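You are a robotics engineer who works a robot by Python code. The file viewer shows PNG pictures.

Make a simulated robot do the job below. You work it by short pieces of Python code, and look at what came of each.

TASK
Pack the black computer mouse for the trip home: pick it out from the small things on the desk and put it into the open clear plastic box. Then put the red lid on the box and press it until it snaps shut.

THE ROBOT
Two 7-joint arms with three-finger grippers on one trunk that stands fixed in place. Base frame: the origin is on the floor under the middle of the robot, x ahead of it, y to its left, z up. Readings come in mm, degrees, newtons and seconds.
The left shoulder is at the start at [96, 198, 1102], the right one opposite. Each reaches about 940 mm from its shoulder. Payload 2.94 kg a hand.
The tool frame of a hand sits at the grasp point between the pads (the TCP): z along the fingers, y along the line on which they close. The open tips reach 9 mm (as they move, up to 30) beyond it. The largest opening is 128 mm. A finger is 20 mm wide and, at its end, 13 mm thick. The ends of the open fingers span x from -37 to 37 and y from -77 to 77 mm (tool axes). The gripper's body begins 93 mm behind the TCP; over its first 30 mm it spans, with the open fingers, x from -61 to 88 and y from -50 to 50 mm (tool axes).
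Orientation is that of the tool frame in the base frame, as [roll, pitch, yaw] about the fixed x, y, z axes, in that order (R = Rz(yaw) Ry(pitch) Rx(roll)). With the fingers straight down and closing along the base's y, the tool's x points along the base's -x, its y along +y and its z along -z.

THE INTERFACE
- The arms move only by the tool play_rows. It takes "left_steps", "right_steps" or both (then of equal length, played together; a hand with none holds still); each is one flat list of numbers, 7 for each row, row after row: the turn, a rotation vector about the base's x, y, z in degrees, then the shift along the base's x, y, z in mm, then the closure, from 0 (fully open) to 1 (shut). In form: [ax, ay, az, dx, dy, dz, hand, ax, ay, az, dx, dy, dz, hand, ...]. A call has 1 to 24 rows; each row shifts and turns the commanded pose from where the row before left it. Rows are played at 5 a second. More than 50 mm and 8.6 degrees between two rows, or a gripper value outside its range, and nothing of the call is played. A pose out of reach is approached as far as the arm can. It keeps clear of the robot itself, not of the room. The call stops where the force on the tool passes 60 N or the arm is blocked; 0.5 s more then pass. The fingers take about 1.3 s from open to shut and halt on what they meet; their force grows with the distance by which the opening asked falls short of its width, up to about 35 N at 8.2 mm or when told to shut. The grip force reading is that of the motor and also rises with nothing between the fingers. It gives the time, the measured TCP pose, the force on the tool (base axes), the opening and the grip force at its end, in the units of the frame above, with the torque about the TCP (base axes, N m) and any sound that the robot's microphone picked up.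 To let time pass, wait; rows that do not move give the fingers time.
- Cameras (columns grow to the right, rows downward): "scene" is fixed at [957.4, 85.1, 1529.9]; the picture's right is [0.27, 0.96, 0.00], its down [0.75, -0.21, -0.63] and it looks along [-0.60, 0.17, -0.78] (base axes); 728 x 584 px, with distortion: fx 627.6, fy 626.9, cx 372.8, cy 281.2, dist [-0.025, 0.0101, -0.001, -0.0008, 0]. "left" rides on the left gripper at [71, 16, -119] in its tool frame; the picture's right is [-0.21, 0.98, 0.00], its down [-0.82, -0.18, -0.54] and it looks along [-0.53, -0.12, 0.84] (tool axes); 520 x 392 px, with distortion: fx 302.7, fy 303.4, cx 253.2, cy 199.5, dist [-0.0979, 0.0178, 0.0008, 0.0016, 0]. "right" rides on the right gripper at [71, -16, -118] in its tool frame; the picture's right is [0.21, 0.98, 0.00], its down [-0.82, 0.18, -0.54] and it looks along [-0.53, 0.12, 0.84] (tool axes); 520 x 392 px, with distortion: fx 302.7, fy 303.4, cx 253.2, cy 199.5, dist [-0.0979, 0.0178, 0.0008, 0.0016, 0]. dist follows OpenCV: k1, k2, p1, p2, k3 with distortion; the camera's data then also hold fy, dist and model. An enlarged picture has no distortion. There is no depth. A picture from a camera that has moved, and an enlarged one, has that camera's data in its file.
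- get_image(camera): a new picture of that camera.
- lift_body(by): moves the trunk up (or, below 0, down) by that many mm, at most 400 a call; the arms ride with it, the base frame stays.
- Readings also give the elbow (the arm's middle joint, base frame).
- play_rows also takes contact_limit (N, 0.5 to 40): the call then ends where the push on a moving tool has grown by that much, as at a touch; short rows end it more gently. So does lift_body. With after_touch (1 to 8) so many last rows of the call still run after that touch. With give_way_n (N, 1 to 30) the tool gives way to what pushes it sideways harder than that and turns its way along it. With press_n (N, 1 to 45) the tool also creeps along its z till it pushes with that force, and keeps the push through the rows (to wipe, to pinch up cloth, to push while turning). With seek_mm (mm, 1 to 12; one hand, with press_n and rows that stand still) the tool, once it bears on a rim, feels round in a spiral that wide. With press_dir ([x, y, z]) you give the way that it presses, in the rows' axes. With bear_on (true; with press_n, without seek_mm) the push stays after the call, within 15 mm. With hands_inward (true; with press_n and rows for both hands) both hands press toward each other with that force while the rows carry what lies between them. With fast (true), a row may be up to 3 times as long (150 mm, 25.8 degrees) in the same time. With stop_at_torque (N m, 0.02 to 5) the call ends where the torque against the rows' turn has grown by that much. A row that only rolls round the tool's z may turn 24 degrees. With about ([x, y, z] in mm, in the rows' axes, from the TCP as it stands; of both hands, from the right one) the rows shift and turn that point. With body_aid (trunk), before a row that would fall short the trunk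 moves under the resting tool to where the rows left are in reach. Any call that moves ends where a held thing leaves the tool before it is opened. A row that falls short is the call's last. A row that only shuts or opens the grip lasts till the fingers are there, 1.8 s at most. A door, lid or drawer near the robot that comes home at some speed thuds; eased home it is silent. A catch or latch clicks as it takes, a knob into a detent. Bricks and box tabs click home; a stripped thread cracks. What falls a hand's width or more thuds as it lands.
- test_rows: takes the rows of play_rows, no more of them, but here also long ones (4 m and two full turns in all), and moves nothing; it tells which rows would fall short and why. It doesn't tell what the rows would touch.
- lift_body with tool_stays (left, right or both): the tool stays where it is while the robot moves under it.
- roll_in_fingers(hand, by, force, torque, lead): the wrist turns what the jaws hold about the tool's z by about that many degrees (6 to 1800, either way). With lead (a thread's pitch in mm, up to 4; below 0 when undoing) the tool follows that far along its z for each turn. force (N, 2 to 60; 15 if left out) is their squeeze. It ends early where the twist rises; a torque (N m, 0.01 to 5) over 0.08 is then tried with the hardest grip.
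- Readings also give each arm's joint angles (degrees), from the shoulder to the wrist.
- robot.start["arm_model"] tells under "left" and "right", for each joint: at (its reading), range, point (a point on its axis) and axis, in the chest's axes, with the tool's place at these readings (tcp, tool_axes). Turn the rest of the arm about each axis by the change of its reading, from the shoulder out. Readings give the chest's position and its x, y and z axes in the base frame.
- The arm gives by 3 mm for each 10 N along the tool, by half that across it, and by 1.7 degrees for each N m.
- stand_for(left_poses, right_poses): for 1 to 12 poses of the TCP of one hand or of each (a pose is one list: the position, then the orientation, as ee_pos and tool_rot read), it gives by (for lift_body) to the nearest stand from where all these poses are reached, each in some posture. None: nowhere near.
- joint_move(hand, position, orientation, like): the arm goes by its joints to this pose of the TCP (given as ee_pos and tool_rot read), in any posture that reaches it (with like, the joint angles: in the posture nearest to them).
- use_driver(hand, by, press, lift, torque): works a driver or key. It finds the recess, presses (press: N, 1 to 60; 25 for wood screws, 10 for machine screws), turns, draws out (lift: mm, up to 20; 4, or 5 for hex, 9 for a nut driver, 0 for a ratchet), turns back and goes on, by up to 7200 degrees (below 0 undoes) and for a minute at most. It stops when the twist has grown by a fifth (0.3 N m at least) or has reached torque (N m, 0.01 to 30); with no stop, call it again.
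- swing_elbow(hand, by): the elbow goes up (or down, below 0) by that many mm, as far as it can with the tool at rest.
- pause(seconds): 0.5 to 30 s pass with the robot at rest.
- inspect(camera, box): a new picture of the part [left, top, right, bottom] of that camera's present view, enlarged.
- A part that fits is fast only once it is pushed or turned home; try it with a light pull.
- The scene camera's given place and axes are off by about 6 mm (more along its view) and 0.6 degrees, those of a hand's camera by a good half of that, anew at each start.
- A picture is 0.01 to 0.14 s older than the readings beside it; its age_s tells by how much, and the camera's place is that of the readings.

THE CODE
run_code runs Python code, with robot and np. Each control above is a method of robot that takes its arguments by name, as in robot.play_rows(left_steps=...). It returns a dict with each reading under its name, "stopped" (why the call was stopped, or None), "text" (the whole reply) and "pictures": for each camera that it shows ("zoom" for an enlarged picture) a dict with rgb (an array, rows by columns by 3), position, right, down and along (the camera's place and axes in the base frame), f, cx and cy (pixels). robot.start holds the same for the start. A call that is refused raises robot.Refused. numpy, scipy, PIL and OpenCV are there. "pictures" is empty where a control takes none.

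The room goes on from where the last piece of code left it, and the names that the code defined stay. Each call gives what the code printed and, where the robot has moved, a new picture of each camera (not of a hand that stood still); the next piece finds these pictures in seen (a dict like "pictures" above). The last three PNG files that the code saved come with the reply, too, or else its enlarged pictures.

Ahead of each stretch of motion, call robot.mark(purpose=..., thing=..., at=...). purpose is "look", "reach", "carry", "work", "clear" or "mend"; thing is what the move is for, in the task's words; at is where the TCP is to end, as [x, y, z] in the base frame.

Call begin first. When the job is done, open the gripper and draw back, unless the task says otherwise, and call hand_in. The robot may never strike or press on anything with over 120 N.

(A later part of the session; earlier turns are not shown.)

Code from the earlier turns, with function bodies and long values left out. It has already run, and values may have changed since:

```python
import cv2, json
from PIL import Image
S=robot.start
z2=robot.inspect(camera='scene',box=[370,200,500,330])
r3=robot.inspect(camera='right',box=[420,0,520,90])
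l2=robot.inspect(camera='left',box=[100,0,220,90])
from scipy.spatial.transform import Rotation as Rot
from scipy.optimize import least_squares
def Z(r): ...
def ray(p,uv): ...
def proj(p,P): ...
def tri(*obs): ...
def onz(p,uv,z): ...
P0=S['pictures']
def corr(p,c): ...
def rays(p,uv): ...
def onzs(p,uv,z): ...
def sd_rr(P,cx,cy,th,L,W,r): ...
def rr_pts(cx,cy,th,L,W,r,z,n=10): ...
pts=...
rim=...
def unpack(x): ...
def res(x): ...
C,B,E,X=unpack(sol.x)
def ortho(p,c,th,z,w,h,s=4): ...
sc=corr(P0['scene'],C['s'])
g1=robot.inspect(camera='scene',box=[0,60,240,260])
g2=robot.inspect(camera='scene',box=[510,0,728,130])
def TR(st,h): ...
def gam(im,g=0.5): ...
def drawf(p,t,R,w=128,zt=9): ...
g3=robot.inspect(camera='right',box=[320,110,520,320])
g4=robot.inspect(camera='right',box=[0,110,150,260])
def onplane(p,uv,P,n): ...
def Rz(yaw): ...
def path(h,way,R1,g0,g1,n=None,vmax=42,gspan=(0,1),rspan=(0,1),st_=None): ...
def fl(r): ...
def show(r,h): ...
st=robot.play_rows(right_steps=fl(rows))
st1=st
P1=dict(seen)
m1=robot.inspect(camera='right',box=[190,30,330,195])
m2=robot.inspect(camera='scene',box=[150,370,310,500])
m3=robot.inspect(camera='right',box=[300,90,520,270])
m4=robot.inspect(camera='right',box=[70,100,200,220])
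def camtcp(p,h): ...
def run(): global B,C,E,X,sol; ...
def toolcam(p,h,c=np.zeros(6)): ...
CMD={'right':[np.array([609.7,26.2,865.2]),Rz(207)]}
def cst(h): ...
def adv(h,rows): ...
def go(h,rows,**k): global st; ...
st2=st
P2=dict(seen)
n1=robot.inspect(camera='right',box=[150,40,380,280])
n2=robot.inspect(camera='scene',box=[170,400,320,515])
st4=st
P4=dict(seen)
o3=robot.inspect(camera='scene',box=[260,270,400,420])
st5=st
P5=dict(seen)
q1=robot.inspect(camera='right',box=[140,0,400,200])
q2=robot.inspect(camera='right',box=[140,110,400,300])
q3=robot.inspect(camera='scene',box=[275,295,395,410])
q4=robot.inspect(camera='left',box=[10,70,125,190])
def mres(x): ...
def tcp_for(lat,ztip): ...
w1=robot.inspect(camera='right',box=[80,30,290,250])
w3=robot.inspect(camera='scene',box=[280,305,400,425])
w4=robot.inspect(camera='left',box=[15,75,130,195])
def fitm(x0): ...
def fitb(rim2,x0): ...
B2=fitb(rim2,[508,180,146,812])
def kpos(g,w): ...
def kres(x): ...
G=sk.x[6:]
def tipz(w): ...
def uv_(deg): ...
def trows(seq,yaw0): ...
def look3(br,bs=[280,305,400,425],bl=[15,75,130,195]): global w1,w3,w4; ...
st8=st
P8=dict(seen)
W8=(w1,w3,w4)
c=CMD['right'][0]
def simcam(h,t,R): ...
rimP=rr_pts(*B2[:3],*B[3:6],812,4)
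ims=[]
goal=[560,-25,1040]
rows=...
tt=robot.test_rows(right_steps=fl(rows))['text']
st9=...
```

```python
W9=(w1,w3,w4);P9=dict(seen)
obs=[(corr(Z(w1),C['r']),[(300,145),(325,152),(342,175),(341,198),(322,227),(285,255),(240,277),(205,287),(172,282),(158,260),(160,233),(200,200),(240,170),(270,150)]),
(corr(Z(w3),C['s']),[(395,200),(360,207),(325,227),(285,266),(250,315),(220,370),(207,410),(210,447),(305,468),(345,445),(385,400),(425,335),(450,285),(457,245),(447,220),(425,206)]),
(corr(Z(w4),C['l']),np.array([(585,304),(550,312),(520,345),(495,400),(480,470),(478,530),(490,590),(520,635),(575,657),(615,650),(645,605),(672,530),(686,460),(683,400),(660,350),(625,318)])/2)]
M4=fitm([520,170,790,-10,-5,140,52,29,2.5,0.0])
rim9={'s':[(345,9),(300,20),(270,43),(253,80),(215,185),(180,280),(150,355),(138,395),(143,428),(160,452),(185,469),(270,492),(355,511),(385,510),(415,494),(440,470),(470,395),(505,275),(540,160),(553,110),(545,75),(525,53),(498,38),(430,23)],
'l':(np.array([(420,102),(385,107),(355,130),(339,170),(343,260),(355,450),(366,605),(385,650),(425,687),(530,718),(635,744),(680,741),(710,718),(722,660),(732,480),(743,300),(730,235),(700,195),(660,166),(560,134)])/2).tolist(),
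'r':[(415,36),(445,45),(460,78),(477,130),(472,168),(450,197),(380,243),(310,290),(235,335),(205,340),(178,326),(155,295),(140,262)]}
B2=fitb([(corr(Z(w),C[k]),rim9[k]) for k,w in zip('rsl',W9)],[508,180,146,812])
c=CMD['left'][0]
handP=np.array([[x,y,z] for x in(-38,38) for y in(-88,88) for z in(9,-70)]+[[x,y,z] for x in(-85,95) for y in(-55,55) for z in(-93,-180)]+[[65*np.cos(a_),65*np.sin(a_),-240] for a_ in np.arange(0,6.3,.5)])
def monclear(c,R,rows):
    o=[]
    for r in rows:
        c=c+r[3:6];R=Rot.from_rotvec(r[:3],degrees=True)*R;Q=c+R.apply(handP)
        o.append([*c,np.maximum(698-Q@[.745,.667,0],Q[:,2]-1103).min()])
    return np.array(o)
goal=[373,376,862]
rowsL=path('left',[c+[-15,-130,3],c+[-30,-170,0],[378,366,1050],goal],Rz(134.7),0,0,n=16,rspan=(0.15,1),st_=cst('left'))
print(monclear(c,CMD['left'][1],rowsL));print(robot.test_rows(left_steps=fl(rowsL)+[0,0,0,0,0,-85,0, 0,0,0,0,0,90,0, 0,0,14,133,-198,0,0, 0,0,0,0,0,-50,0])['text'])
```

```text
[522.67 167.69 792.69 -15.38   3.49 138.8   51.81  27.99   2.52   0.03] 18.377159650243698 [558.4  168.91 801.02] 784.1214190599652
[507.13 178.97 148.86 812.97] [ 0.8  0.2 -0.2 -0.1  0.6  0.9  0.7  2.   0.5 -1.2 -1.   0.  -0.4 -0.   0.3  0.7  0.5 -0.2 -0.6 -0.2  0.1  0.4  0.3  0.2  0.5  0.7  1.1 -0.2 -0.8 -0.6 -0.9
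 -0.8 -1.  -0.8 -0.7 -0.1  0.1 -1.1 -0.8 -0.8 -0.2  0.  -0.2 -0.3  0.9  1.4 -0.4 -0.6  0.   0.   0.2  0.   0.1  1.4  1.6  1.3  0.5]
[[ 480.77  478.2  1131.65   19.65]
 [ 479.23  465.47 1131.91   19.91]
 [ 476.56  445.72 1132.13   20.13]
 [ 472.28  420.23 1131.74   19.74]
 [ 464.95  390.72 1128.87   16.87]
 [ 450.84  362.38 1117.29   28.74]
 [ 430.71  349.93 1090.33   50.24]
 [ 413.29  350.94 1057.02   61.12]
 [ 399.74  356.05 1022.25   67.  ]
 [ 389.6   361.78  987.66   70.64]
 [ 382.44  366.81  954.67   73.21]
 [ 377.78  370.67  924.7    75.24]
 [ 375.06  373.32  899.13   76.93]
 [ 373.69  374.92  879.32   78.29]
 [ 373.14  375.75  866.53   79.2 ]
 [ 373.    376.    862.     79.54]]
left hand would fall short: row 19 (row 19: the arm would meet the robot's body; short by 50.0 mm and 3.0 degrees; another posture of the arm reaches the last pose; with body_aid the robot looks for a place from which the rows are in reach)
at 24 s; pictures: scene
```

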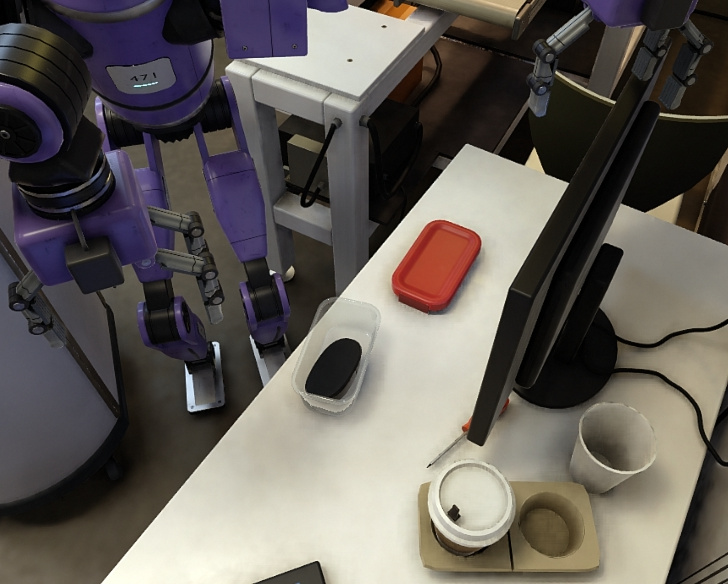

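```python
base=[0,0,0,-20,-110,0,0, 0,0,-20,-50,-20,-80,0, 0,0,-25.3,-38.3,23.3,-189.5,0, 0,0,0,0,0,-85,0, 0,0,0,0,0,90,0]
for nm,tail,rs in [('asis',[0,0,14,133,-198,0,0, 0,0,0,0,0,-35,0],[0]*7),('low',[0,0,14,133,-198,-15,0, 0,0,0,0,0,-20,0],[0]*7),
                   ('r-40',[0,0,14,133,-198,0,0, 0,0,0,0,0,-35,0],[0,0,0,0,-40,0,0]),('r-150',[0,0,14,133,-198,0,0, 0,0,0,0,0,-35,0],[0,0,0,0,-150,0,0])]:
    L_=base+tail;n=len(L_)//7
    print(nm,robot.test_rows(left_steps=L_,right_steps=rs+[0]*(7*(n-1)))['text'][:200])
```

```text
asis left hand would fall short: row 6, 7 (row 6: the arm would meet the robot's body; short by 58.0 mm and 4.0 degrees; another posture of the arm reaches the last pose; with body_aid the robot looks for 
low left hand would fall short: row 6, 7 (row 6: the arm would meet the robot's body; short by 44.0 mm and 3.0 degrees; another posture of the arm reaches the last pose; with body_aid the robot looks for 
r-40 left hand would fall short: row 6, 7 (row 6: the arm would meet the robot's body; short by 58.0 mm and 4.0 degrees; another posture of the arm reaches the last pose; with body_aid the robot looks for 
r-150 left hand would fall short: row 6, 7 (row 6: the arm would meet the robot's body; short by 58.0 mm and 4.0 degrees; another posture of the arm reaches the last pose; with body_aid the robot looks for
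at 24 s; pictures: scene
```

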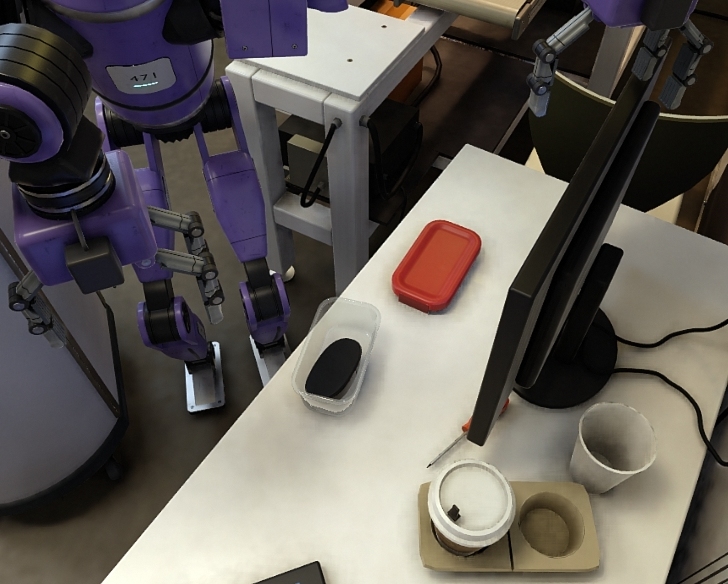

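```python
AM=S['arm_model']
def fk(h,q,s_=None):
    s_=s_ or st;m=AM[h];Rr_=np.eye(3);t=np.zeros(3);P=[]
    for i in range(7):
        p=np.array(m['point'][i]);ax=np.array(m['axis'][i]);P.append(Rr_@p+t)
        Ri=Rot.from_rotvec(ax*np.radians(q[i]-m['at'][i])).as_matrix()
        t=t+Rr_@(p-Ri@p);Rr_=Rr_@Ri
    A=np.array(s_['chest axes']).T;cp=np.array(s_['chest position'])
    return cp+A@(Rr_@np.array(m['tcp'])+t),A@Rr_@np.array(m['tool_axes']).T,cp+np.array(P)@A.T
print(fk('left',st['left_joint angles']))
def ik(h,p,R,q0,ez):
    def f(q):
        t,Rm,P=fk(h,q);return np.r_[t-p,200*Rot.from_matrix(Rm@R.as_matrix().T).as_rotvec(),(P[3,2]-ez)*.3]
    s=least_squares(f,q0);return s.x,s.cost,fk(h,s.x)[2][3]
for nm,p,y in [('lid+',[373,376,862],134.7),('lid',[373,376,777],134.7),('box+',[507,179,865],149),('box',[507,179,817],149)]:
    for ez in (1250,1180,1100,1030,960):
        for q0 in (st['left_joint angles'],[100,60,-70,100,-90,90,-50]):
            q,cs,e=ik('left',np.array(p),Rz(y),q0,ez);print(nm,ez,q.round(),round(cs,1),e.round())
```

```text
(array([ 481.48,  483.07, 1130.75]), array([[-1.,  0.,  0.],
       [ 0.,  1., -0.],
       [-0., -0., -1.]]), array([[  86.28,  125.5 , 1105.95],
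       [  95.69,  197.8 , 1102.46],
       [ 113.88,  300.97, 1133.37],
       [ 183.45,  532.97, 1218.33],
       [ 281.59,  537.4 , 1272.12],
       [ 481.43,  483.26, 1368.77],
       [ 481.48,  483.21, 1313.8 ]]))
lid+ 1250 [-92.  97. 105. 131.  94. -63.  -7.] 0.0 [ 117.  537. 1250.]
lid+ 1250 [  89.  124.  -74.  137.  -83.   63. -189.] 0.0 [ 113.  530. 1250.]
lid+ 1180 [-39.  96.  62. 131.  92. -76.  -6.] 0.0 [  99.  556. 1180.]
lid+ 1180 [ 139.  126. -118.  137.  -91.   76. -188.] 0.0 [  94.  548. 1180.]
lid+ 1100 [ -7.  87.  39. 133.  89. -90.  -6.] 0.0 [  92.  564. 1100.]
lid+ 1100 [ 170.  135. -141.  135.  -97.   91. -189.] 0.0 [  83.  548. 1100.]
lid+ 1030 [   7.   77.   33.  133.   85. -103.   -7.] 0.0 [  96.  556. 1030.]
lid+ 1030 [   7.   77.   33.  133.  -95.  103. -187.] 0.0 [  96.  556. 1030.]
lid+ 960 [  18.   67.   31.  134.   80. -116.   -9.] 0.0 [110. 534. 960.]
lid+ 960 [  18.   67.   31.  134. -100.  116. -189.] 0.0 [110. 534. 960.]
lid 1250 [ 35. 120. -37. 133.  88. -46.  -1.] 0.0 [ 179.  522. 1250.]
lid 1250 [  35.  120.  -36.  133.  -92.   46. -181.] 0.0 [ 179.  522. 1250.]
lid 1180 [-34. 102.  41. 129.  83. -61.  -3.] 0.0 [ 137.  552. 1180.]
lid 1180 [ 143.  119. -140.  133. -103.   62. -183.] 0.0 [ 134.  549. 1180.]
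lid 1100 [ -5.  89.  20. 131.  79. -76.  -5.] 0.0 [ 105.  563. 1100.]
lid 1100 [ 172.  132. -160.  131. -108.   77. -188.] 0.0 [  96.  549. 1100.]
lid 1030 [  4.  78.  19. 131.  74. -89.  -8.] 0.0 [  88.  556. 1030.]
lid 1030 [   4.   78.   19.  131. -106.   89. -188.] 0.0 [  88.  556. 1030.]
lid 960 [  11.   67.   20.  131.   69. -101.  -12.] 0.0 [ 80. 534. 960.]
lid 960 [  11.   67.   20.  131. -111.  101. -192.] 0.0 [ 80. 534. 960.]
box+ 1250 [-34. 140.  59. 115. 105. -63.  29.] 0.0 [ 330.  426. 1250.]
box+ 1250 [ 143.   80. -118.  123.  -81.   63. -146.] 0.0 [ 352.  440. 1250.]
box+ 1180 [-61. 136.  91. 115.  94. -76.  31.] 0.0 [ 328.  454. 1180.]
box+ 1180 [ 118.   82.  -88.  123.  -87.   76. -144.] 0.0 [ 349.  467. 1180.]
box+ 1100 [ 93.  78. -56. 123.  88. -91.  36.] 0.0 [ 346.  476. 1100.]
box+ 1100 [  93.   78.  -56.  123.  -92.   91. -144.] 0.0 [ 346.  476. 1100.]
box+ 1030 [  79.   70.  -36.  122.   83. -103.   35.] 0.0 [ 344.  465. 1030.]
box+ 1030 [  79.   70.  -36.  122.  -97.  103. -145.] 0.0 [ 344.  465. 1030.]
box+ 960 [  71.   59.  -22.  122.   76. -117.   32.] 0.0 [342. 436. 960.]
box+ 960 [  71.   59.  -22.  122. -104.  117. -148.] 0.0 [342. 436. 960.]
box 1250 [-217.   75.  233.  122.   95.  -54.   36.] 0.0 [ 372.  419. 1250.]
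box 1250 [ 143.   75. -127.  122.  -85.   54. -144.] 0.0 [ 373.  419. 1250.]
box 1180 [-58. 139.  81. 114.  92. -68.  32.] 0.0 [ 339.  444. 1180.]
box 1180 [ 121.   80.  -99.  122.  -91.   68. -143.] 0.0 [ 361.  456. 1180.]
box 1100 [-87. 141. 115. 114.  82. -83.  31.] 0.0 [ 326.  460. 1100.]
box 1100 [  95.   78.  -66.  122.  -96.   83. -144.] 0.0 [ 349.  473. 1100.]
box 1030 [ 78.  71. -44. 121.  79. -95.  34.] 0.0 [ 338.  470. 1030.]
box 1030 [  78.   71.  -44.  121. -101.   95. -146.] 0.0 [ 338.  470. 1030.]
box 960 [  68.   61.  -28.  121.   72. -108.   31.] 0.0 [328. 449. 960.]
box 960 [  68.   61.  -28.  121. -108.  108. -149.] 0.0 [328. 449. 960.]
at 24 s; pictures: none, as the robot has not moved
```

```python
print('cart',onz(sc,(287,276),0),[onz(sc,(232,65),z) for z in (700,800,900)],[onz(sc,(360,100),z) for z in (700,800,900)])
c=CMD['left'][0]
tail=[0,0,0,0,0,-85,0, 0,0,0,0,0,40,0, 0,0,2,15,-20,35,0, 0,0,12,119,-177,0,0, 0,0,0,0,0,-38,0, 0,0,0,0,0,45,0]
for nm,way,rs in [('0',[c+[-15,-130,3],c+[-30,-170,0],[378,366,1050]],(0.15,1)),
                  ('1',[c+[0,-150,3],c+[0,-220,0],[420,300,1000]],(0.15,1)),
                  ('2',[c+[-15,-130,3],c+[-30,-170,0],[460,300,900]],(0.15,1)),
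                  ('3',[c+[-15,-130,3],c+[-30,-170,0],[330,300,1000]],(0.15,1)),
                  ('4',[c+[-15,-130,3],c+[-30,-170,0],[378,366,1050]],(0,.6)),
                  ('5',[c+[0,-170,3],c+[20,-300,0],[480,200,900]],(0.15,1))]:
    rw=path('left',way+[goal],Rz(134.7),0,0,n=16,rspan=rs,st_=cst('left'))
    print(nm,robot.test_rows(left_steps=fl(rw)+tail)['text'][:140])
```

```text
cart [-302.93  198.04    0.  ] [array([-385.35,  155.3 ,  700.  ]), array([-223.5 ,  147.42,  800.  ]), array([-61.65, 139.54, 900.  ])] [array([-171.02,  404.76,  700.  ]), array([-35.  , 366.82, 800.  ]), array([101.03, 328.88, 900.  ])]
0 left hand would fall short: row 20, 22 (row 20: the arm would meet the robot's body; short by 31.0 mm and 2.0 degrees; the last pose is in r
1 left hand would fall short: row 20, 22 (row 20: the arm would meet the robot's body; short by 42.0 mm and 2.0 degrees; the last pose is in r
2 left hand would fall short: row 20, 22 (row 20: the arm would meet the robot's body; short by 42.0 mm and 2.0 degrees; the last pose is in r
3 left hand would fall short: row 20, 22 (row 20: the arm would meet the robot's body; short by 45.0 mm and 2.0 degrees; the last pose is in r
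4 left hand would fall short: row 20, 22 (row 20: the arm would meet the robot's body; short by 45.0 mm and 2.0 degrees; the last pose is in r
5 left hand would fall short: row 20, 22 (row 20: the arm would meet the robot's body; short by 40.0 mm and 2.0 degrees; the last pose is in r
at 24 s; pictures: scene
```

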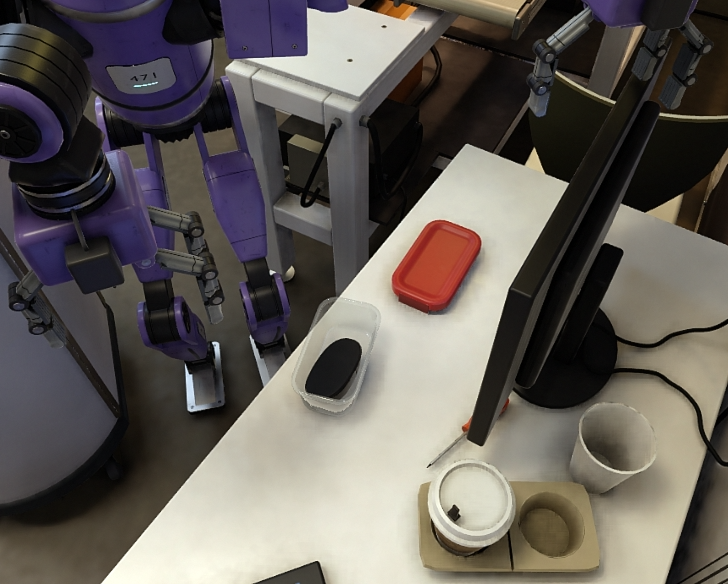

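```python
robot.mark(purpose='reach',thing='red lid',at=[373,376,782])
go('left',rowsL);st10=st;print(camtcp(st['pictures']['left'],'left') if st['pictures'] else '')
```

```text
None 27.5 {'left_ee_pos': [372.3, 377.1, 861.7], 'left_tool_rot': [180.0, 0.0, 134.5], 'left_ft_force': [0.3, 0.2, 0.7], 'left_moment': [0.02, 0.01, 0.01], 'left_gripper_width': 128.1, 'left_finger_force': 0.0, 'left_joint angles': [1.6, 81.3, 35.1, 133.3, 86.3, -97.2, -6.8], 'left_elbow': [90.3, 560.9, 1060.1], "left joints allow a turn about the tool's z of": [50.0, -180.0]} [69.4, 0.0, 1116.8]
["left joints allow a turn about the tool's z of: [50.0, -180.0]"]
cmd [373. 376. 862.] [180.    0.  134.7]
at 28 s; pictures: scene, left
```

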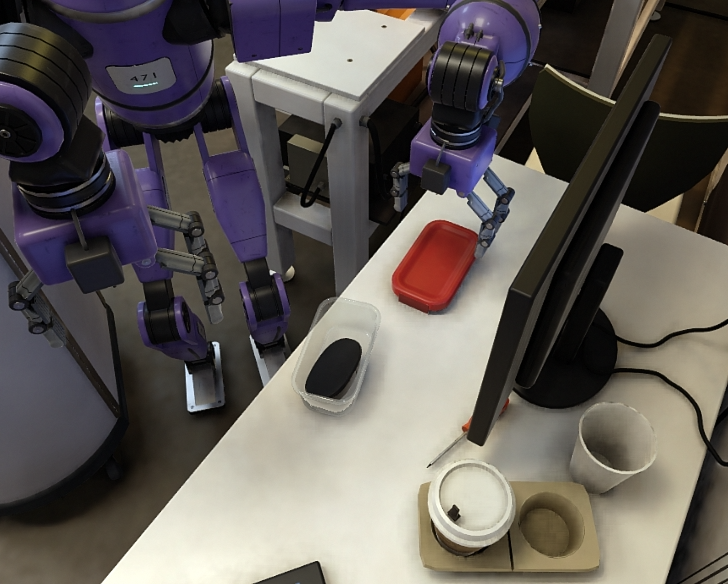

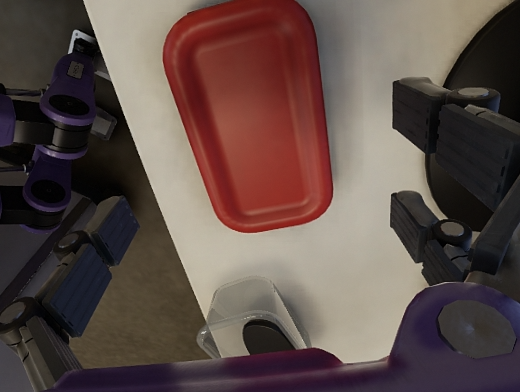

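```python
P10=dict(seen)
print(robot.test_rows(left_steps=tail)['text'])
e1=robot.inspect(camera='left',box=[130,0,370,245])
e2=robot.inspect(camera='left',box=[0,185,160,340])
e3=robot.inspect(camera='left',box=[370,60,520,290])
e4=robot.inspect(camera='scene',box=[370,150,530,320])
e5=robot.inspect(camera='left',box=[180,260,330,370])
Image.fromarray(np.vstack([np.hstack([gam(Z(e1)['rgb'],.7),gam(Z(e5)['rgb'],.7)]),np.hstack([gam(Z(e2)['rgb'],.5),gam(Z(e3)['rgb'],.5)])])).save('m.png')
Image.fromarray(gam(Z(e4)['rgb'],.7)).save('g1.png')
Image.fromarray(gam(ortho(corr(P10['left'],C['l']),(373,376),134.7,778,200,130,5),.7)).save('g2.png')
```

```text
left hand would fall short: row 4, 6 (row 4: the arm would meet the robot's body; short by 22.0 mm and 1.0 degrees; the last pose is in reach with the trunk moved by 50.0 mm; with body_aid the robot looks for a place from which the rows are in reach)
at 28 s; pictures: scene, m.png, g1.png, g2.png
```

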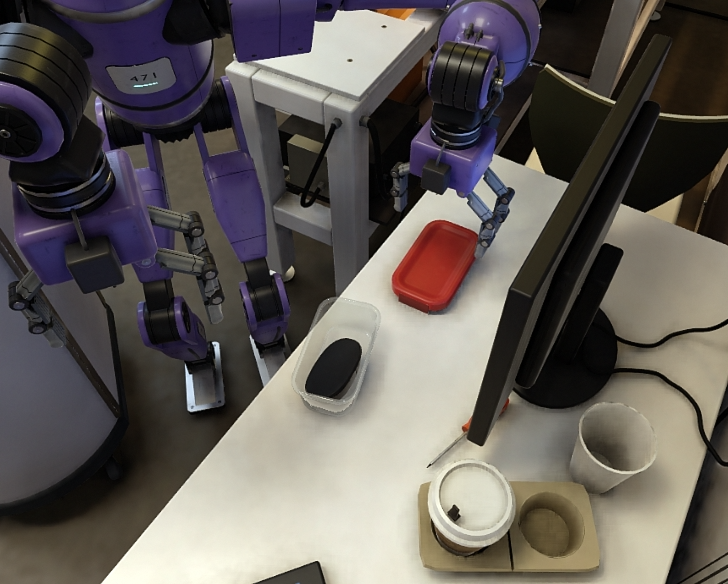

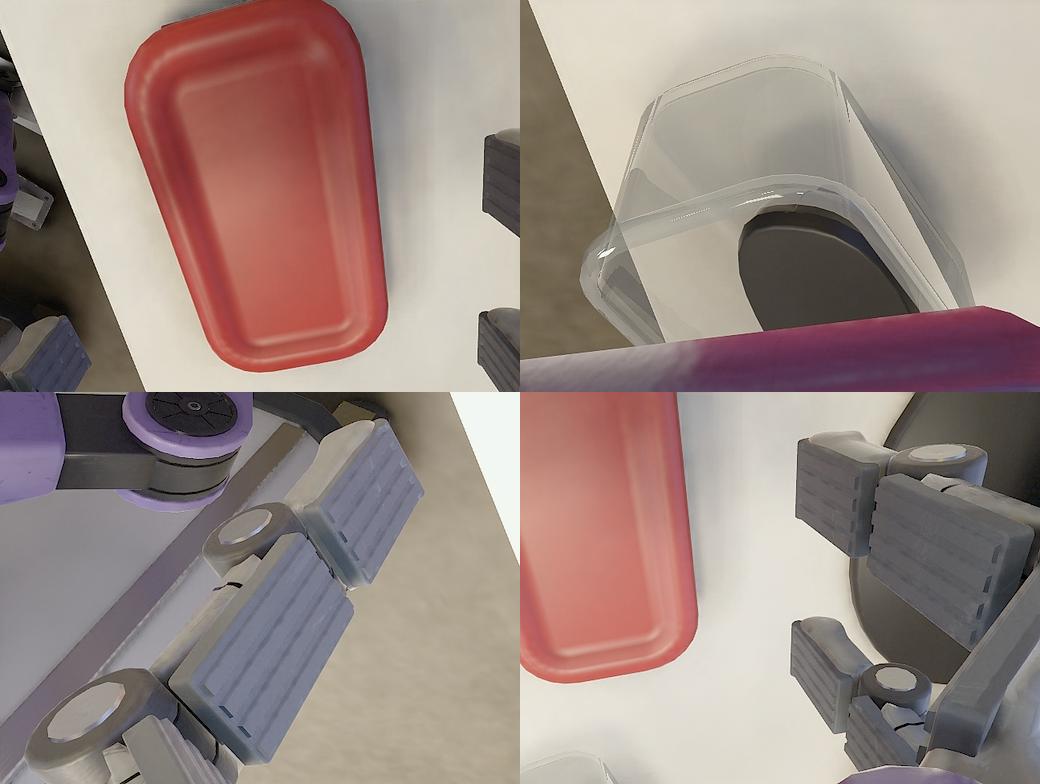

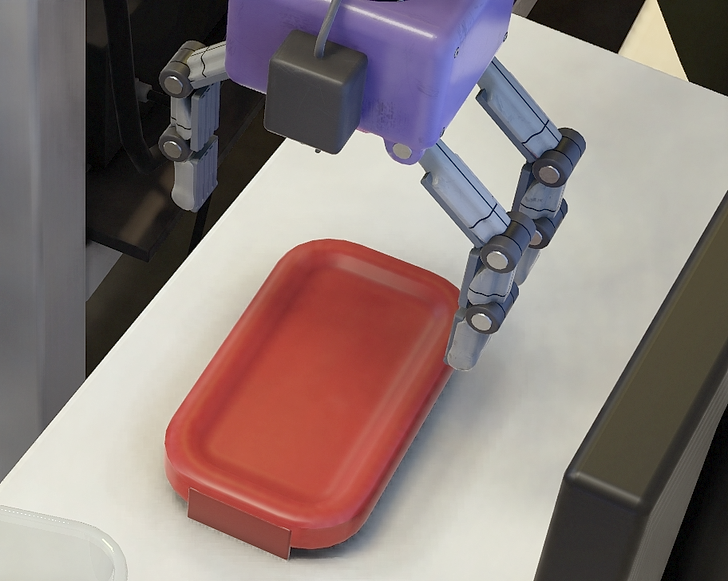

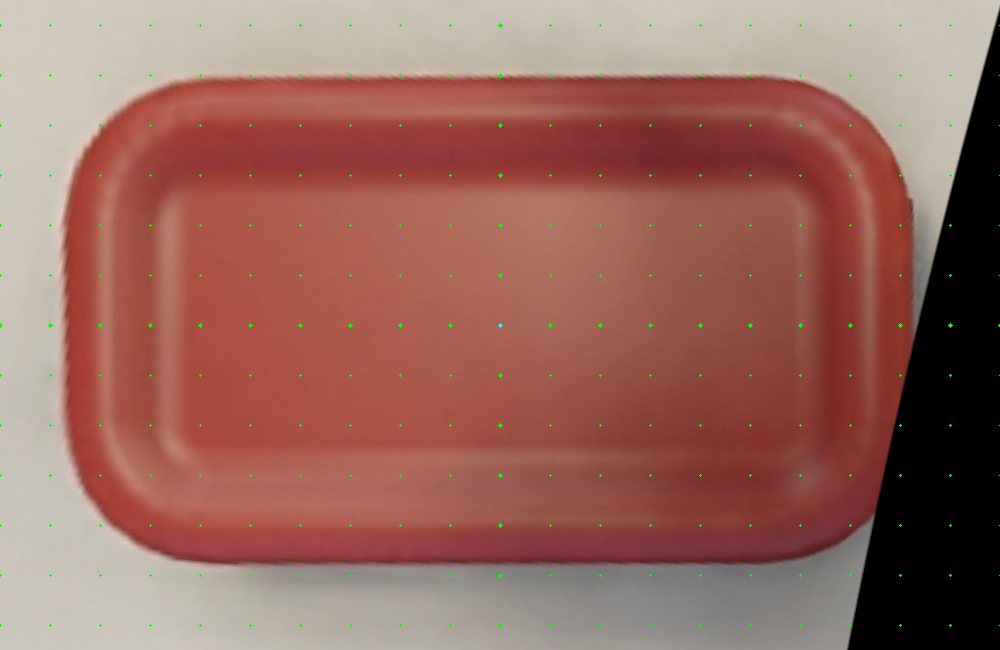

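```python
def nom(s_,p,h):
    t1,R1=TR(s_,h);t2,e=camtcp(p,h);t3,R3,_=fk(h,s_[h+'_joint angles'],s_)
    print(h,t1,t2,t3)
    return (t1+t2)/2,Rot.concatenate([Rot.from_matrix(R1),Rot.from_euler('xyz',e,degrees=True)]).mean(),h
STT={'R0':nom(S,P0['right'],'right'),'R1':nom(st1,P1['right'],'right'),'R2':nom(st2,P2['right'],'right'),'R4':nom(st4,P4['right'],'right'),
'R5':nom(st5,P5['right'],'right'),'R8':nom(st8,P8['right'],'right'),'R9':nom(st9,P9['right'],'right'),'L0':nom(S,P0['left'],'left'),'L10':nom(st10,P10['left'],'left')}
MT={h:toolcam(P0[h],h) for h in('left','right')}
H=lambda d:{k:(a_[0]/2-.25,a_[1]/2-.25) for k,a_ in d.items()}
KN=[('s',Z(g2),'L0',128,-1,{0:(105,374),1:(131,269),4:(604,344),5:(657,237),2:(505,249)}),
('s',Z(g1),'R0',128,-1,{0:(33,467),4:(599,424),5:(574,331),3:(553,207)}),
('s',Z(m2),'R1',89.8,-1,{0:(168,413),1:(129,354),4:(613,191),5:(600,122)}),
('s',Z(n2),'R2',89.8,-1,{0:(181,454),1:(146,402),4:(614,217),5:(605,154)}),
('s',Z(o3),'R4',60.2,-1,{0:(230,168),4:(442,305),5:(441,241),2:(499,172),3:(501,108)}),
('s',Z(q3),'R5',60.2,-1,{0:(171,153),4:(442,329),5:(440,251),2:(513,160),3:(515,79)}),
('s',Z(W8[1]),'R8',14,-1,{0:(404,247),4:(523,370),5:(527,298)}),
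('s',Z(e4),'L10',128,-1,{0:(173,149),1:(174,85),4:(481,321),5:(497,260),3:(548,175)}),
('L0',Z(q4),'R5',60.2,1,H({0:(254,366),1:(133,418),2:(651,402),3:(570,458),4:(628,599),5:(556,668)})),
('L0',Z(W8[2]),'R8',14,1,H({0:(593,484),1:(509,544),2:(765,436),3:(701,495),4:(751,624)})),
('L10',Z(e2),'L10',128,1,{0:(245,134),1:(86,318)}),('L10',Z(e3),'L10',128,1,{2:(417,61),4:(375,286)}),
('R0',Z(g4),'R0',128,1,{0:(124,126)}),('R0',Z(g3),'R0',128,1,{2:(464,128),4:(307,323)}),
('R1',Z(m4),'R1',89.8,1,{0:(153,166)}),('R1',Z(m3),'R1',89.8,1,{2:(295,127),3:(456,245),4:(164,353)}),
('R5',Z(q1),'R5',60.2,1,{0:(28,301),2:(483,259)}),('R5',Z(q2),'R5',60.2,1,{4:(391,270)})]
PT={k:[({'s':'s','r':'R0','l':'L0'}[c_] if not (p is Z(m1) or p is P1['right']) else 'R1',p,uv) for c_,p,uv in ob] for k,ob in pts.items() if k not in('fA','fB','thA','lapc')}
PT['slot'].append(('R2',Z(n1),(742-491,241)));PT['nose'].append(('R2',Z(n1),(779-491,25)))
PT['tip']+= [('R9',P9['right'],(391.5,206.5))]
RIM1=[({'s':'s','r':'R0','l':'L0'}[c_],p,uv) for c_,p,uv in rim]+[('R5',Z(q1),[(76,50),(72,130),(66,240),(88,8),(450,12),(476,55),(482,100),(474,145),(450,205)]),('R5',Z(q2),[(42,260),(58,295),(100,320),(180,333),(250,340),(290,331)])]
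RIM2=[(s_,Z(w),rim9[k]) for s_,k,w in zip(('R9','s','L0'),'rsl',W9)]
def redcont(p,n=50,excl=()):
    im=cv2.GaussianBlur(p['rgb'],(3,3),0).astype(float);r=(im[...,0]-im[...,1])/(im[...,0]+im[...,1]+10)
    m=(r>0.2).astype(np.uint8);cs=max(cv2.findContours(m,cv2.RETR_EXTERNAL,cv2.CHAIN_APPROX_NONE)[0],key=cv2.contourArea)[:,0].astype(float)
    h_,w_=m.shape;ok=(cs[:,0]>3)&(cs[:,1]>3)&(cs[:,0]<w_-4)&(cs[:,1]<h_-4)
    for x0,y0,x1,y1 in excl: ok&=~((cs[:,0]>x0)&(cs[:,0]<x1)&(cs[:,1]>y0)&(cs[:,1]<y1))
    cs=cs[ok];return cs[np.linspace(0,len(cs)-1,n).astype(int)]
LID=[('s',Z(z2),redcont(Z(z2),40,[(190,410,345,520)])),('R0',Z(r3),redcont(Z(r3),14,[(260,170,335,320)])),('L0',Z(l2),redcont(Z(l2),20)),('L10',Z(e1),redcont(Z(e1),40,[(150,0,260,35)]))]
def lidpts(l,sh):
    L,W,r,zb,zs=sh
    return np.vstack([rr_pts(l[0],l[1],l[2],L,W,r,l[3]-zb,7),rr_pts(l[0],l[1],l[2],L,W,r,l[3]-zs,7),rr_pts(l[0],l[1],l[2],L-2*zs,W-2*zs,r-zs,l[3],7)])
from scipy.spatial import ConvexHull
def hullres(q,P,uv):
    E_=ConvexHull(proj(q,P)).equations
    return (uv@E_[:,:2].T+E_[:,2]).max(1)*np.linalg.norm(P.mean(0)-q['position'])/q['f']
V0={'s':C['s'],'right':np.zeros(6),'left':np.zeros(6),'G':G,'B':B,'B2':B2[:3],'lid':np.array([373,376,134.7,780]),'sh':np.array([169,97,28,17,3.])}
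for k in STT: V0[k]=np.zeros(6)
for k,x in zip(pts,X):
    if k in PT: V0['p'+k]=x
def pose(V,k): t,R,h=STT[k];return t+V[k][:3],(Rot.from_rotvec(V[k][3:],degrees=True)*R).as_matrix()
def cams(V):
    o={'s':corr(P0['scene'],V['s'])};mt={h:corr(MT[h],V[h]) for h in MT}
    for k in STT:
        t,R=pose(V,k);m=mt[STT[k][2]];o[k]={'position':t+R@m['position'],**{a_:R@m[a_] for a_ in('right','down','along')}}
    return lambda k,p:{**p,**{a_:o[k][a_] for a_ in('position','right','down','along')}}
EXTRA=[]
def bres(V,parts=False):
    cam=cams(V);r={}
    r['prior']=np.r_[V['s']/[4,4,7,.4,.4,.4],V['right']/[2.5,2.5,4,.3,.3,.3],V['left']/[2.5,2.5,4,.3,.3,.3],(V['G'][5]-11)/.5,(V['sh'][4]-3)/1]
    r['st']=np.concatenate([V[k]/[.9,.9,.7,.12,.12,.12] for k in STT]);o=[]
    for ck,p,sk_,w,sg_,d in KN:
        t,R=pose(V,sk_);K=kpos(V['G'],w)
        if sg_<0: K[:,0]-=2*V['G'][5]
        K=(t+K@R.T)[list(d)];q=cam(ck,p)
        o+=list(((proj(q,K)-list(d.values()))*np.linalg.norm(K-q['position'],axis=1)[:,None]/q['f']/.6).ravel())
    r['kn']=np.array(o);o=[]
    for k,ob in PT.items():
        for ck,p,uv in ob:
            q=cam(ck,p);o+=list((proj(q,V['p'+k])[0]-uv)*np.linalg.norm(V['p'+k]-q['position'])/q['f']/.6)
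    r['pt']=np.array(o);b=V['B']
    r['rim1']=np.concatenate([sd_rr(onzs(cam(ck,p),uv,b[6]),*b[:6]) for ck,p,uv in RIM1])/1.3
    r['rim2']=np.concatenate([sd_rr(onzs(cam(ck,p),uv,b[6]),*V['B2'],*b[3:6]) for ck,p,uv in RIM2])/1.3
    P=lidpts(V['lid'],V['sh']);r['lid']=np.concatenate([hullres(cam(ck,p),P,uv) for ck,p,uv in LID])/1.0
    for i,f in enumerate(EXTRA): r['x%d'%i]=f(V,cam)
    return r if parts else np.concatenate(list(r.values()))
def solve(V0):
    ks=list(V0);ix=np.cumsum([0]+[len(V0[k]) for k in ks]);un=lambda x:{k:x[ix[i]:ix[i+1]] for i,k in enumerate(ks)}
    s=least_squares(lambda x:bres(un(x)),np.concatenate([V0[k] for k in ks]).astype(float),loss='soft_l1',f_scale=1.5,max_nfev=15,x_scale='jac')
    V=un(s.x);SG=un(np.sqrt(np.diag(np.linalg.pinv(s.jac.T@s.jac))))
    for k in ks: print(k,V[k],'+-',SG[k].round(1))
    print({k:round(float(np.sqrt((a_**2).mean())),2) for k,a_ in bres(V,True).items()});return V
import time;t_=time.time();V=solve(V0);print(time.time()-t_)
```

```text
right [ 522.8  -11.4 1129.7] [ 525.6   -12.2  1130.79] [ 522.91  -14.29 1130.19]
right [609.9  25.  864.6] [609.57  26.69 865.47] [609.96  24.86 865.08]
right [610.5  29.3 780.1] [612.41  31.24 780.24] [610.53  28.78 779.36]
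right [500.1 174.3 867.5] [500.93 174.09 867.06] [499.55 174.11 866.94]
right [499.3 174.4 839.3] [501.04 173.51 839.06] [498.47 173.59 839.19]
right [540.8 210.5 823.9] [541.31 211.6  825.18] [539.6  209.98 822.82]
right [ 560.5  -23.2 1041.1] [ 562.61  -22.92 1041.38] [ 561.26  -23.72 1041.29]
left [ 481.7  482.9 1130.4] [ 480.9   482.51 1132.7 ] [ 481.05  481.89 1131.58]
left [372.3 377.1 861.7] [372.52 376.07 861.63] [371.4  376.87 861.01]
code29:4: RuntimeWarning: invalid value encountered in sqrt
  dl,L,y0,z0,dz,hx=g;y=w/2+dl;z=z0+np.sqrt(L*L-(y-y0)**2)-np.sqrt(L*L-(30+dl-y0)**2)
s [ 6.69 -1.18  7.25 -0.36  0.66  0.16] +- [1.4 2.  2.3 0.1 0.1 0.1]
right [ 0.35  2.83  9.59 -0.1   0.24 -0.1 ] +- [0.4 1.5 2.3 0.1 0.1 0.1]
left [-0.67  0.67 -1.31  0.19 -0.21 -0.22] +- [0.5 1.5 2.3 0.1 0.1 0.1]
G [12.74 58.29 32.11 -9.06 36.09 11.15] +- [0.1 3.5 1.9 2.7 0.3 0.3]
B [501.57 174.52 144.6  163.57  90.99  26.61 812.21] +- [0.5 0.4 0.3 0.6 0.5 0.9 2.7]
B2 [509.45 181.22 149.17] +- [0.5 0.5 0.4]
lid [375.75 374.65 135.04 782.51] +- [0.6 0.6 0.2 3. ]
sh [168.06  96.38  28.61  18.94   3.  ] +- [1.2 0.5 1.  1.6 1. ]
R0 [-0.18 -0.45 -0.1  -0.    0.02 -0.02] +- [0.6 0.5 0.5 0.1 0.1 0.1]
R1 [ 1.12  0.3  -0.08  0.01  0.    0.01] +- [0.5 0.5 0.6 0.1 0.1 0.1]
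R2 [ 0.23  0.16 -0.23 -0.01  0.01 -0.  ] +- [0.5 0.5 0.6 0.1 0.1 0.1]
R4 [-0.43  0.28  0.04  0.   -0.01  0.01] +- [0.6 0.5 0.6 0.1 0.1 0.1]
R5 [-0.95  0.21  0.14  0.06  0.04  0.02] +- [0.4 0.4 0.4 0.1 0.1 0.1]
R8 [-0.3  -0.28  0.1  -0.01  0.02 -0.03] +- [0.4 0.4 0.7 0.1 0.1 0.1]
R9 [ 0.09 -0.42  0.15  0.01 -0.07  0.03] +- [0.7 0.8 0.7 0.1 0.1 0.1]
L0 [ 0.45 -0.35 -0.07  0.03  0.08 -0.02] +- [0.7 0.7 0.6 0.1 0.1 0.1]
L10 [ 0.1   0.25  0.06 -0.06 -0.    0.01] +- [0.6 0.5 0.5 0.1 0.1 0.1]
pslot [606.53  29.37 787.46] +- [0.6 0.5 2.8]
pwheel [585.48  18.02 780.93] +- [0.6 0.6 2.8]
ptip [683.36 249.15 765.22] +- [0.6 0.6 2.8]
ptip2 [680.32 255.69 766.09] +- [0.6 0.6 2.8]
pt1 [417.43 298.34 774.69] +- [0.7 0.8 3. ]
pt2 [452.65 332.45 775.13] +- [0.7 0.9 3. ]
pt3 [417.69 298.19 753.98] +- [0.7 0.9 3. ]
pt4 [452.99 333.42 753.71] +- [0.7 0.9 3. ]
pnose [565.52   7.09 756.51] +- [0.7 0.7 4.7]
{'prior': 0.93, 'st': 0.35, 'kn': 0.73, 'pt': 0.53, 'rim1': 0.57, 'rim2': 0.59, 'lid': 0.23}
10.7725191116333
at 28 s; pictures: none, as the robot has not moved
```

```python
print(Rot.from_matrix(pose(V,'L10')[1]).as_euler('xyz',degrees=True))
robot.mark(purpose='reach',thing='red lid',at=[376,374,780])
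rows=path('left',[[376.2,374,830],[376.2,374,780]],Rz(135.1),0,.08,n=6,gspan=(0,.5),st_=cst('left'))
go('left',np.vstack([rows,[[0,0,0,0,0,0,.2],[0,0,0,0,0,0,.26],[0,0,0,0,0,0,.34]]]));st11=st
```

```text
[180.     0.06 134.55]
None 30.6 {'left_ee_pos': [376.6, 373.9, 779.4], 'left_tool_rot': [-179.9, -0.1, 134.9], 'left_ft_force': [-0.6, 0.2, 0.1], 'left_mean force': [-0.22, -0.18, 0.25], 'left_moment': [0.01, 0.02, 0.02], 'left_gripper_width': 97.6, 'left_finger_force': 34.4, 'left_joint angles': [3.9, 80.9, 18.1, 130.7, 75.8, -86.6, -6.5], 'left_elbow': [93.2, 559.3, 1047.1], "left joints allow a turn about the tool's z of": [40.0, -190.0]} [69.6, -0.2, 1116.8]
["left joints allow a turn about the tool's z of: [40.0, -190.0]"]
cmd [376.2 374.  780. ] [180.    0.  135.1]
at 31 s; pictures: scene, left
```

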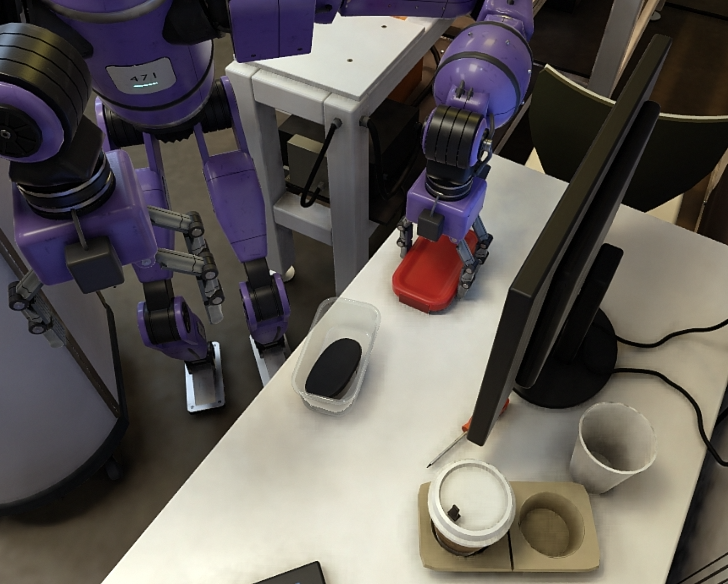

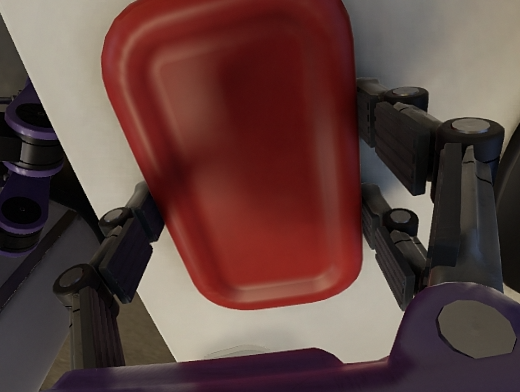

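```python
P11=dict(seen)
h1=robot.inspect(camera='scene',box=[375,200,505,320])
h2=robot.inspect(camera='left',box=[30,170,190,310]);h3=robot.inspect(camera='left',box=[345,60,515,250])
Image.fromarray(gam(Z(h1)['rgb'],.7)).save('g1.png');Image.fromarray(np.hstack([gam(Z(h2)['rgb'],.5),gam(Z(h3)['rgb'],.5)])).save('m.png')
print(robot.test_rows(left_steps=[0,0,0,0,0,40,.34, 0,0,2,15,-20,32,.34, 0,0,12,119,-173,0,.34, 0,0,0,0,0,-38,.34])['text'])
rw=path('left',[[376.2,374,850],[376.2,374,865],[470,240,862],[509.5,181,853]],Rz(149.2),.34,.34,n=12,rspan=(.1,1),st_=cst('left'))
print(robot.test_rows(left_steps=fl(rw)+[0,0,0,0,0,-38,.34])['text'])
```

```text
left hand would fall short: row 3 (row 3: the arm would meet the robot's body; short by 19.0 mm and 1.0 degrees; another posture of the arm reaches the last pose; with body_aid the robot looks for a place from which the rows are in reach)
left hand would fall short: row 10, 11, 12 (row 10: the arm would meet the robot's body; short by 11.0 mm and 1.0 degrees; another posture of the arm reaches the last pose; with body_aid the robot looks for a place from which the rows are in reach)
at 31 s; pictures: scene, g1.png, m.png
```

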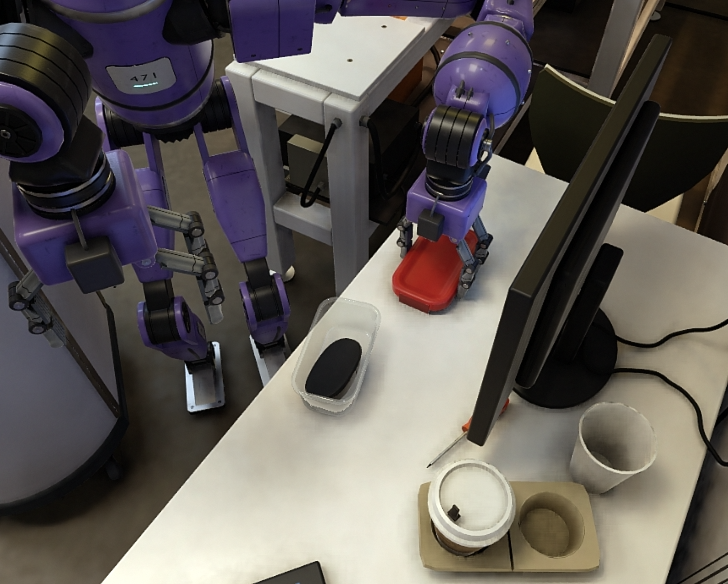

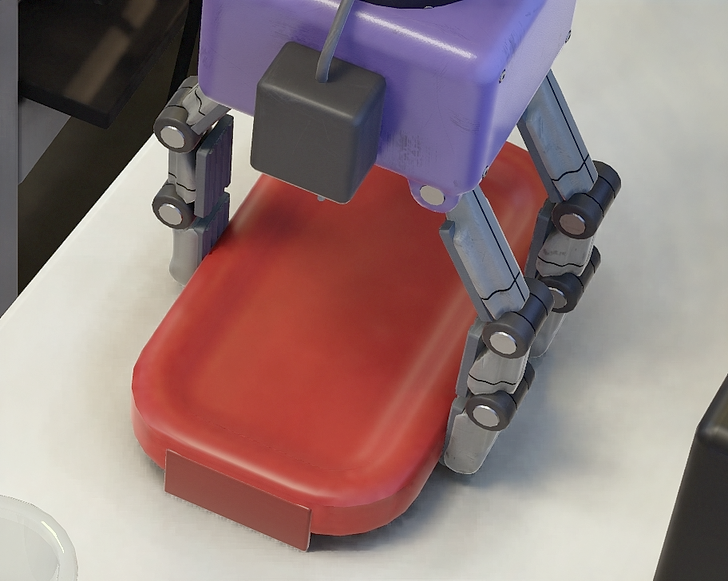

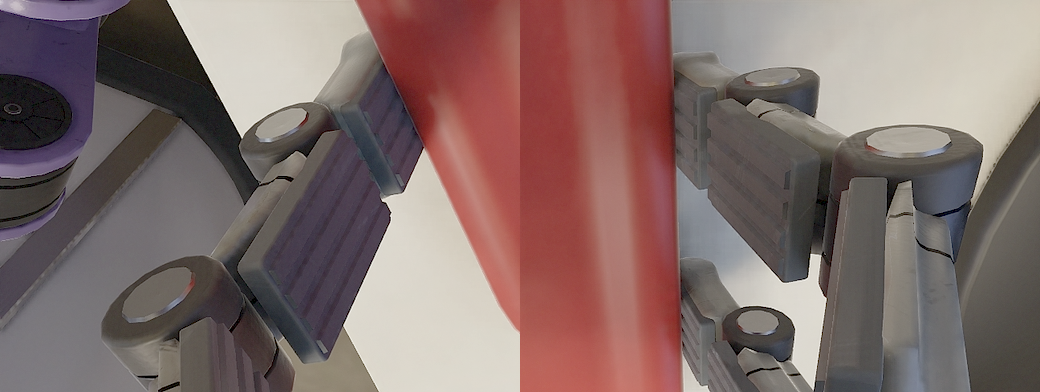

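```python
robot.mark(purpose='carry',thing='red lid',at=[509,181,815])
st=robot.lift_body(by=78);show(st,'left');show(st,'right')
CMD['left'][0]=CMD['left'][0]+[0,0,78];CMD['right'][0]=CMD['right'][0]+[0,0,78]
rw=path('left',[[509.5,181,852]],Rz(149.3),.34,.34,n=10,st_=cst('left'))
print(robot.test_rows(left_steps=fl(rw)+[0,0,0,0,0,-38,.34,0,0,0,0,0,90,.34])['text']);st12=st
```

```text
None 32.1 {'left_ee_pos': [376.1, 374.7, 857.0], 'left_tool_rot': [-179.8, -0.2, 134.9], 'left_ft_force': [-0.8, -0.1, -1.2], 'left_moment': [-0.01, -0.02, 0.01], 'left_gripper_width': 97.6, 'left_finger_force': 34.0, 'left_joint angles': [3.6, 86.2, 11.9, 128.8, 78.4, -82.2, -5.6], 'left_elbow': [103.2, 562.5, 1150.0]} [56.3, -0.5, 1191.6]
[]
None 32.1 {'right_ee_pos': [561.2, -22.8, 1118.7], 'right_tool_rot': [-180.0, 0.1, -174.3], 'right_ft_force': [0.0, -0.7, -0.4], 'right_moment': [-0.01, 0.0, 0.01], 'right_gripper_width': 127.7, 'right_finger_force': 0.0, 'right_joint angles': [113.4, 49.5, -50.8, 97.1, -84.4, 112.4, -111.3], 'right_elbow': [449.5, -312.7, 1226.8]} [56.3, -0.5, 1191.6]
[]
every row is in reach
at 32 s; pictures: scene, right, left
```

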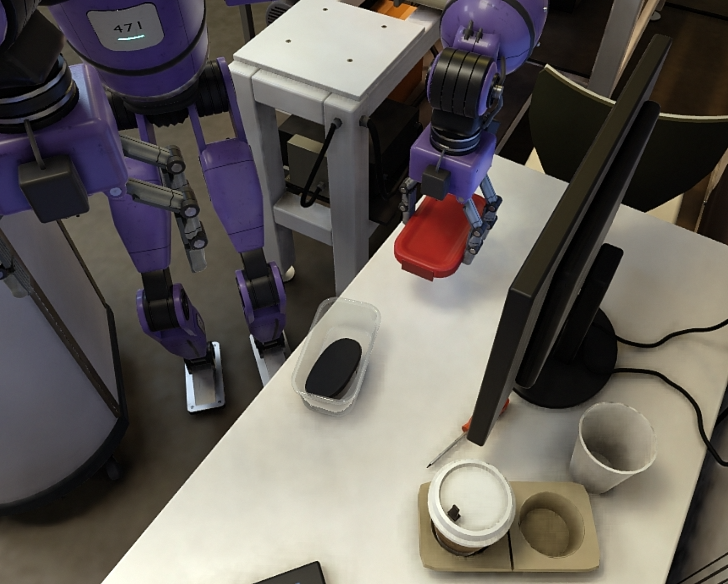

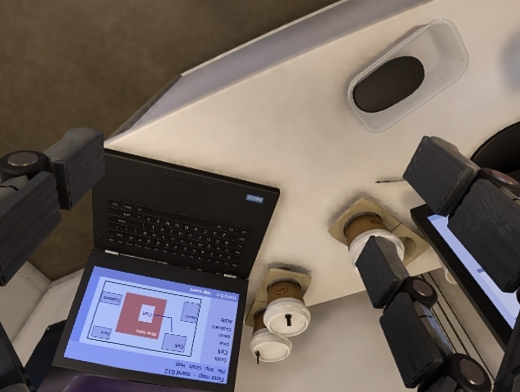

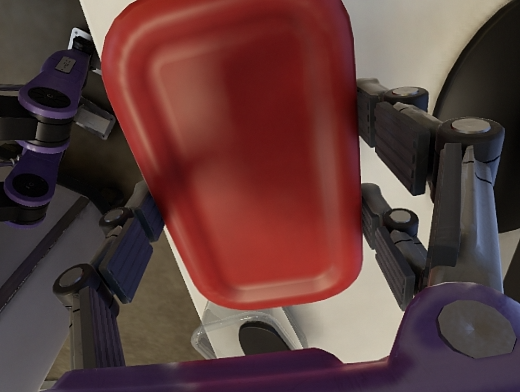

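```python
P12=dict(seen)
BR=[335,0,485,145];BS=[275,280,395,420]
j0=robot.inspect(camera='right',box=BR);j0s=robot.inspect(camera='scene',box=BS)
go('left',rw);st13=st
j1=robot.inspect(camera='right',box=BR);j1s=robot.inspect(camera='scene',box=BS)
up=lambda im:cv2.resize(im,None,fx=2,fy=2,interpolation=cv2.INTER_CUBIC)
Image.fromarray(up(Z(j0)['rgb'])).save('m.png');Image.fromarray(up(gam(Z(j1)['rgb'],.8))).save('g1.png');Image.fromarray(gam(Z(j1s)['rgb'],.8)).save('g2.png')
print(Z(j0)['position'],Z(j1)['position'],st['right_ee_pos'])
```

```text
None 34.6 {'left_ee_pos': [509.8, 179.4, 850.2], 'left_tool_rot': [179.9, 0.0, 149.2], 'left_ft_force': [0.1, 0.5, -0.7], 'left_moment': [-0.01, -0.01, 0.0], 'left_gripper_width': 97.6, 'left_finger_force': 33.5, 'left_joint angles': [65.3, 61.7, -37.6, 116.5, 69.5, -99.5, 29.0], 'left_elbow': [316.8, 450.8, 1043.2], "left joints allow a turn about the tool's z of": [0.0, -150.0]} [55.8, -0.6, 1191.9]
["left joints allow a turn about the tool's z of: [0.0, -150.0]"]
cmd [509.5 181.  852. ] [180.   -0.  149.3]
[ 494.   -46.1 1235.6] [ 492.7  -46.2 1237.7] [559.4, -21.9, 1119.6]
at 35 s; pictures: scene, left, m.png, g1.png, g2.png
```

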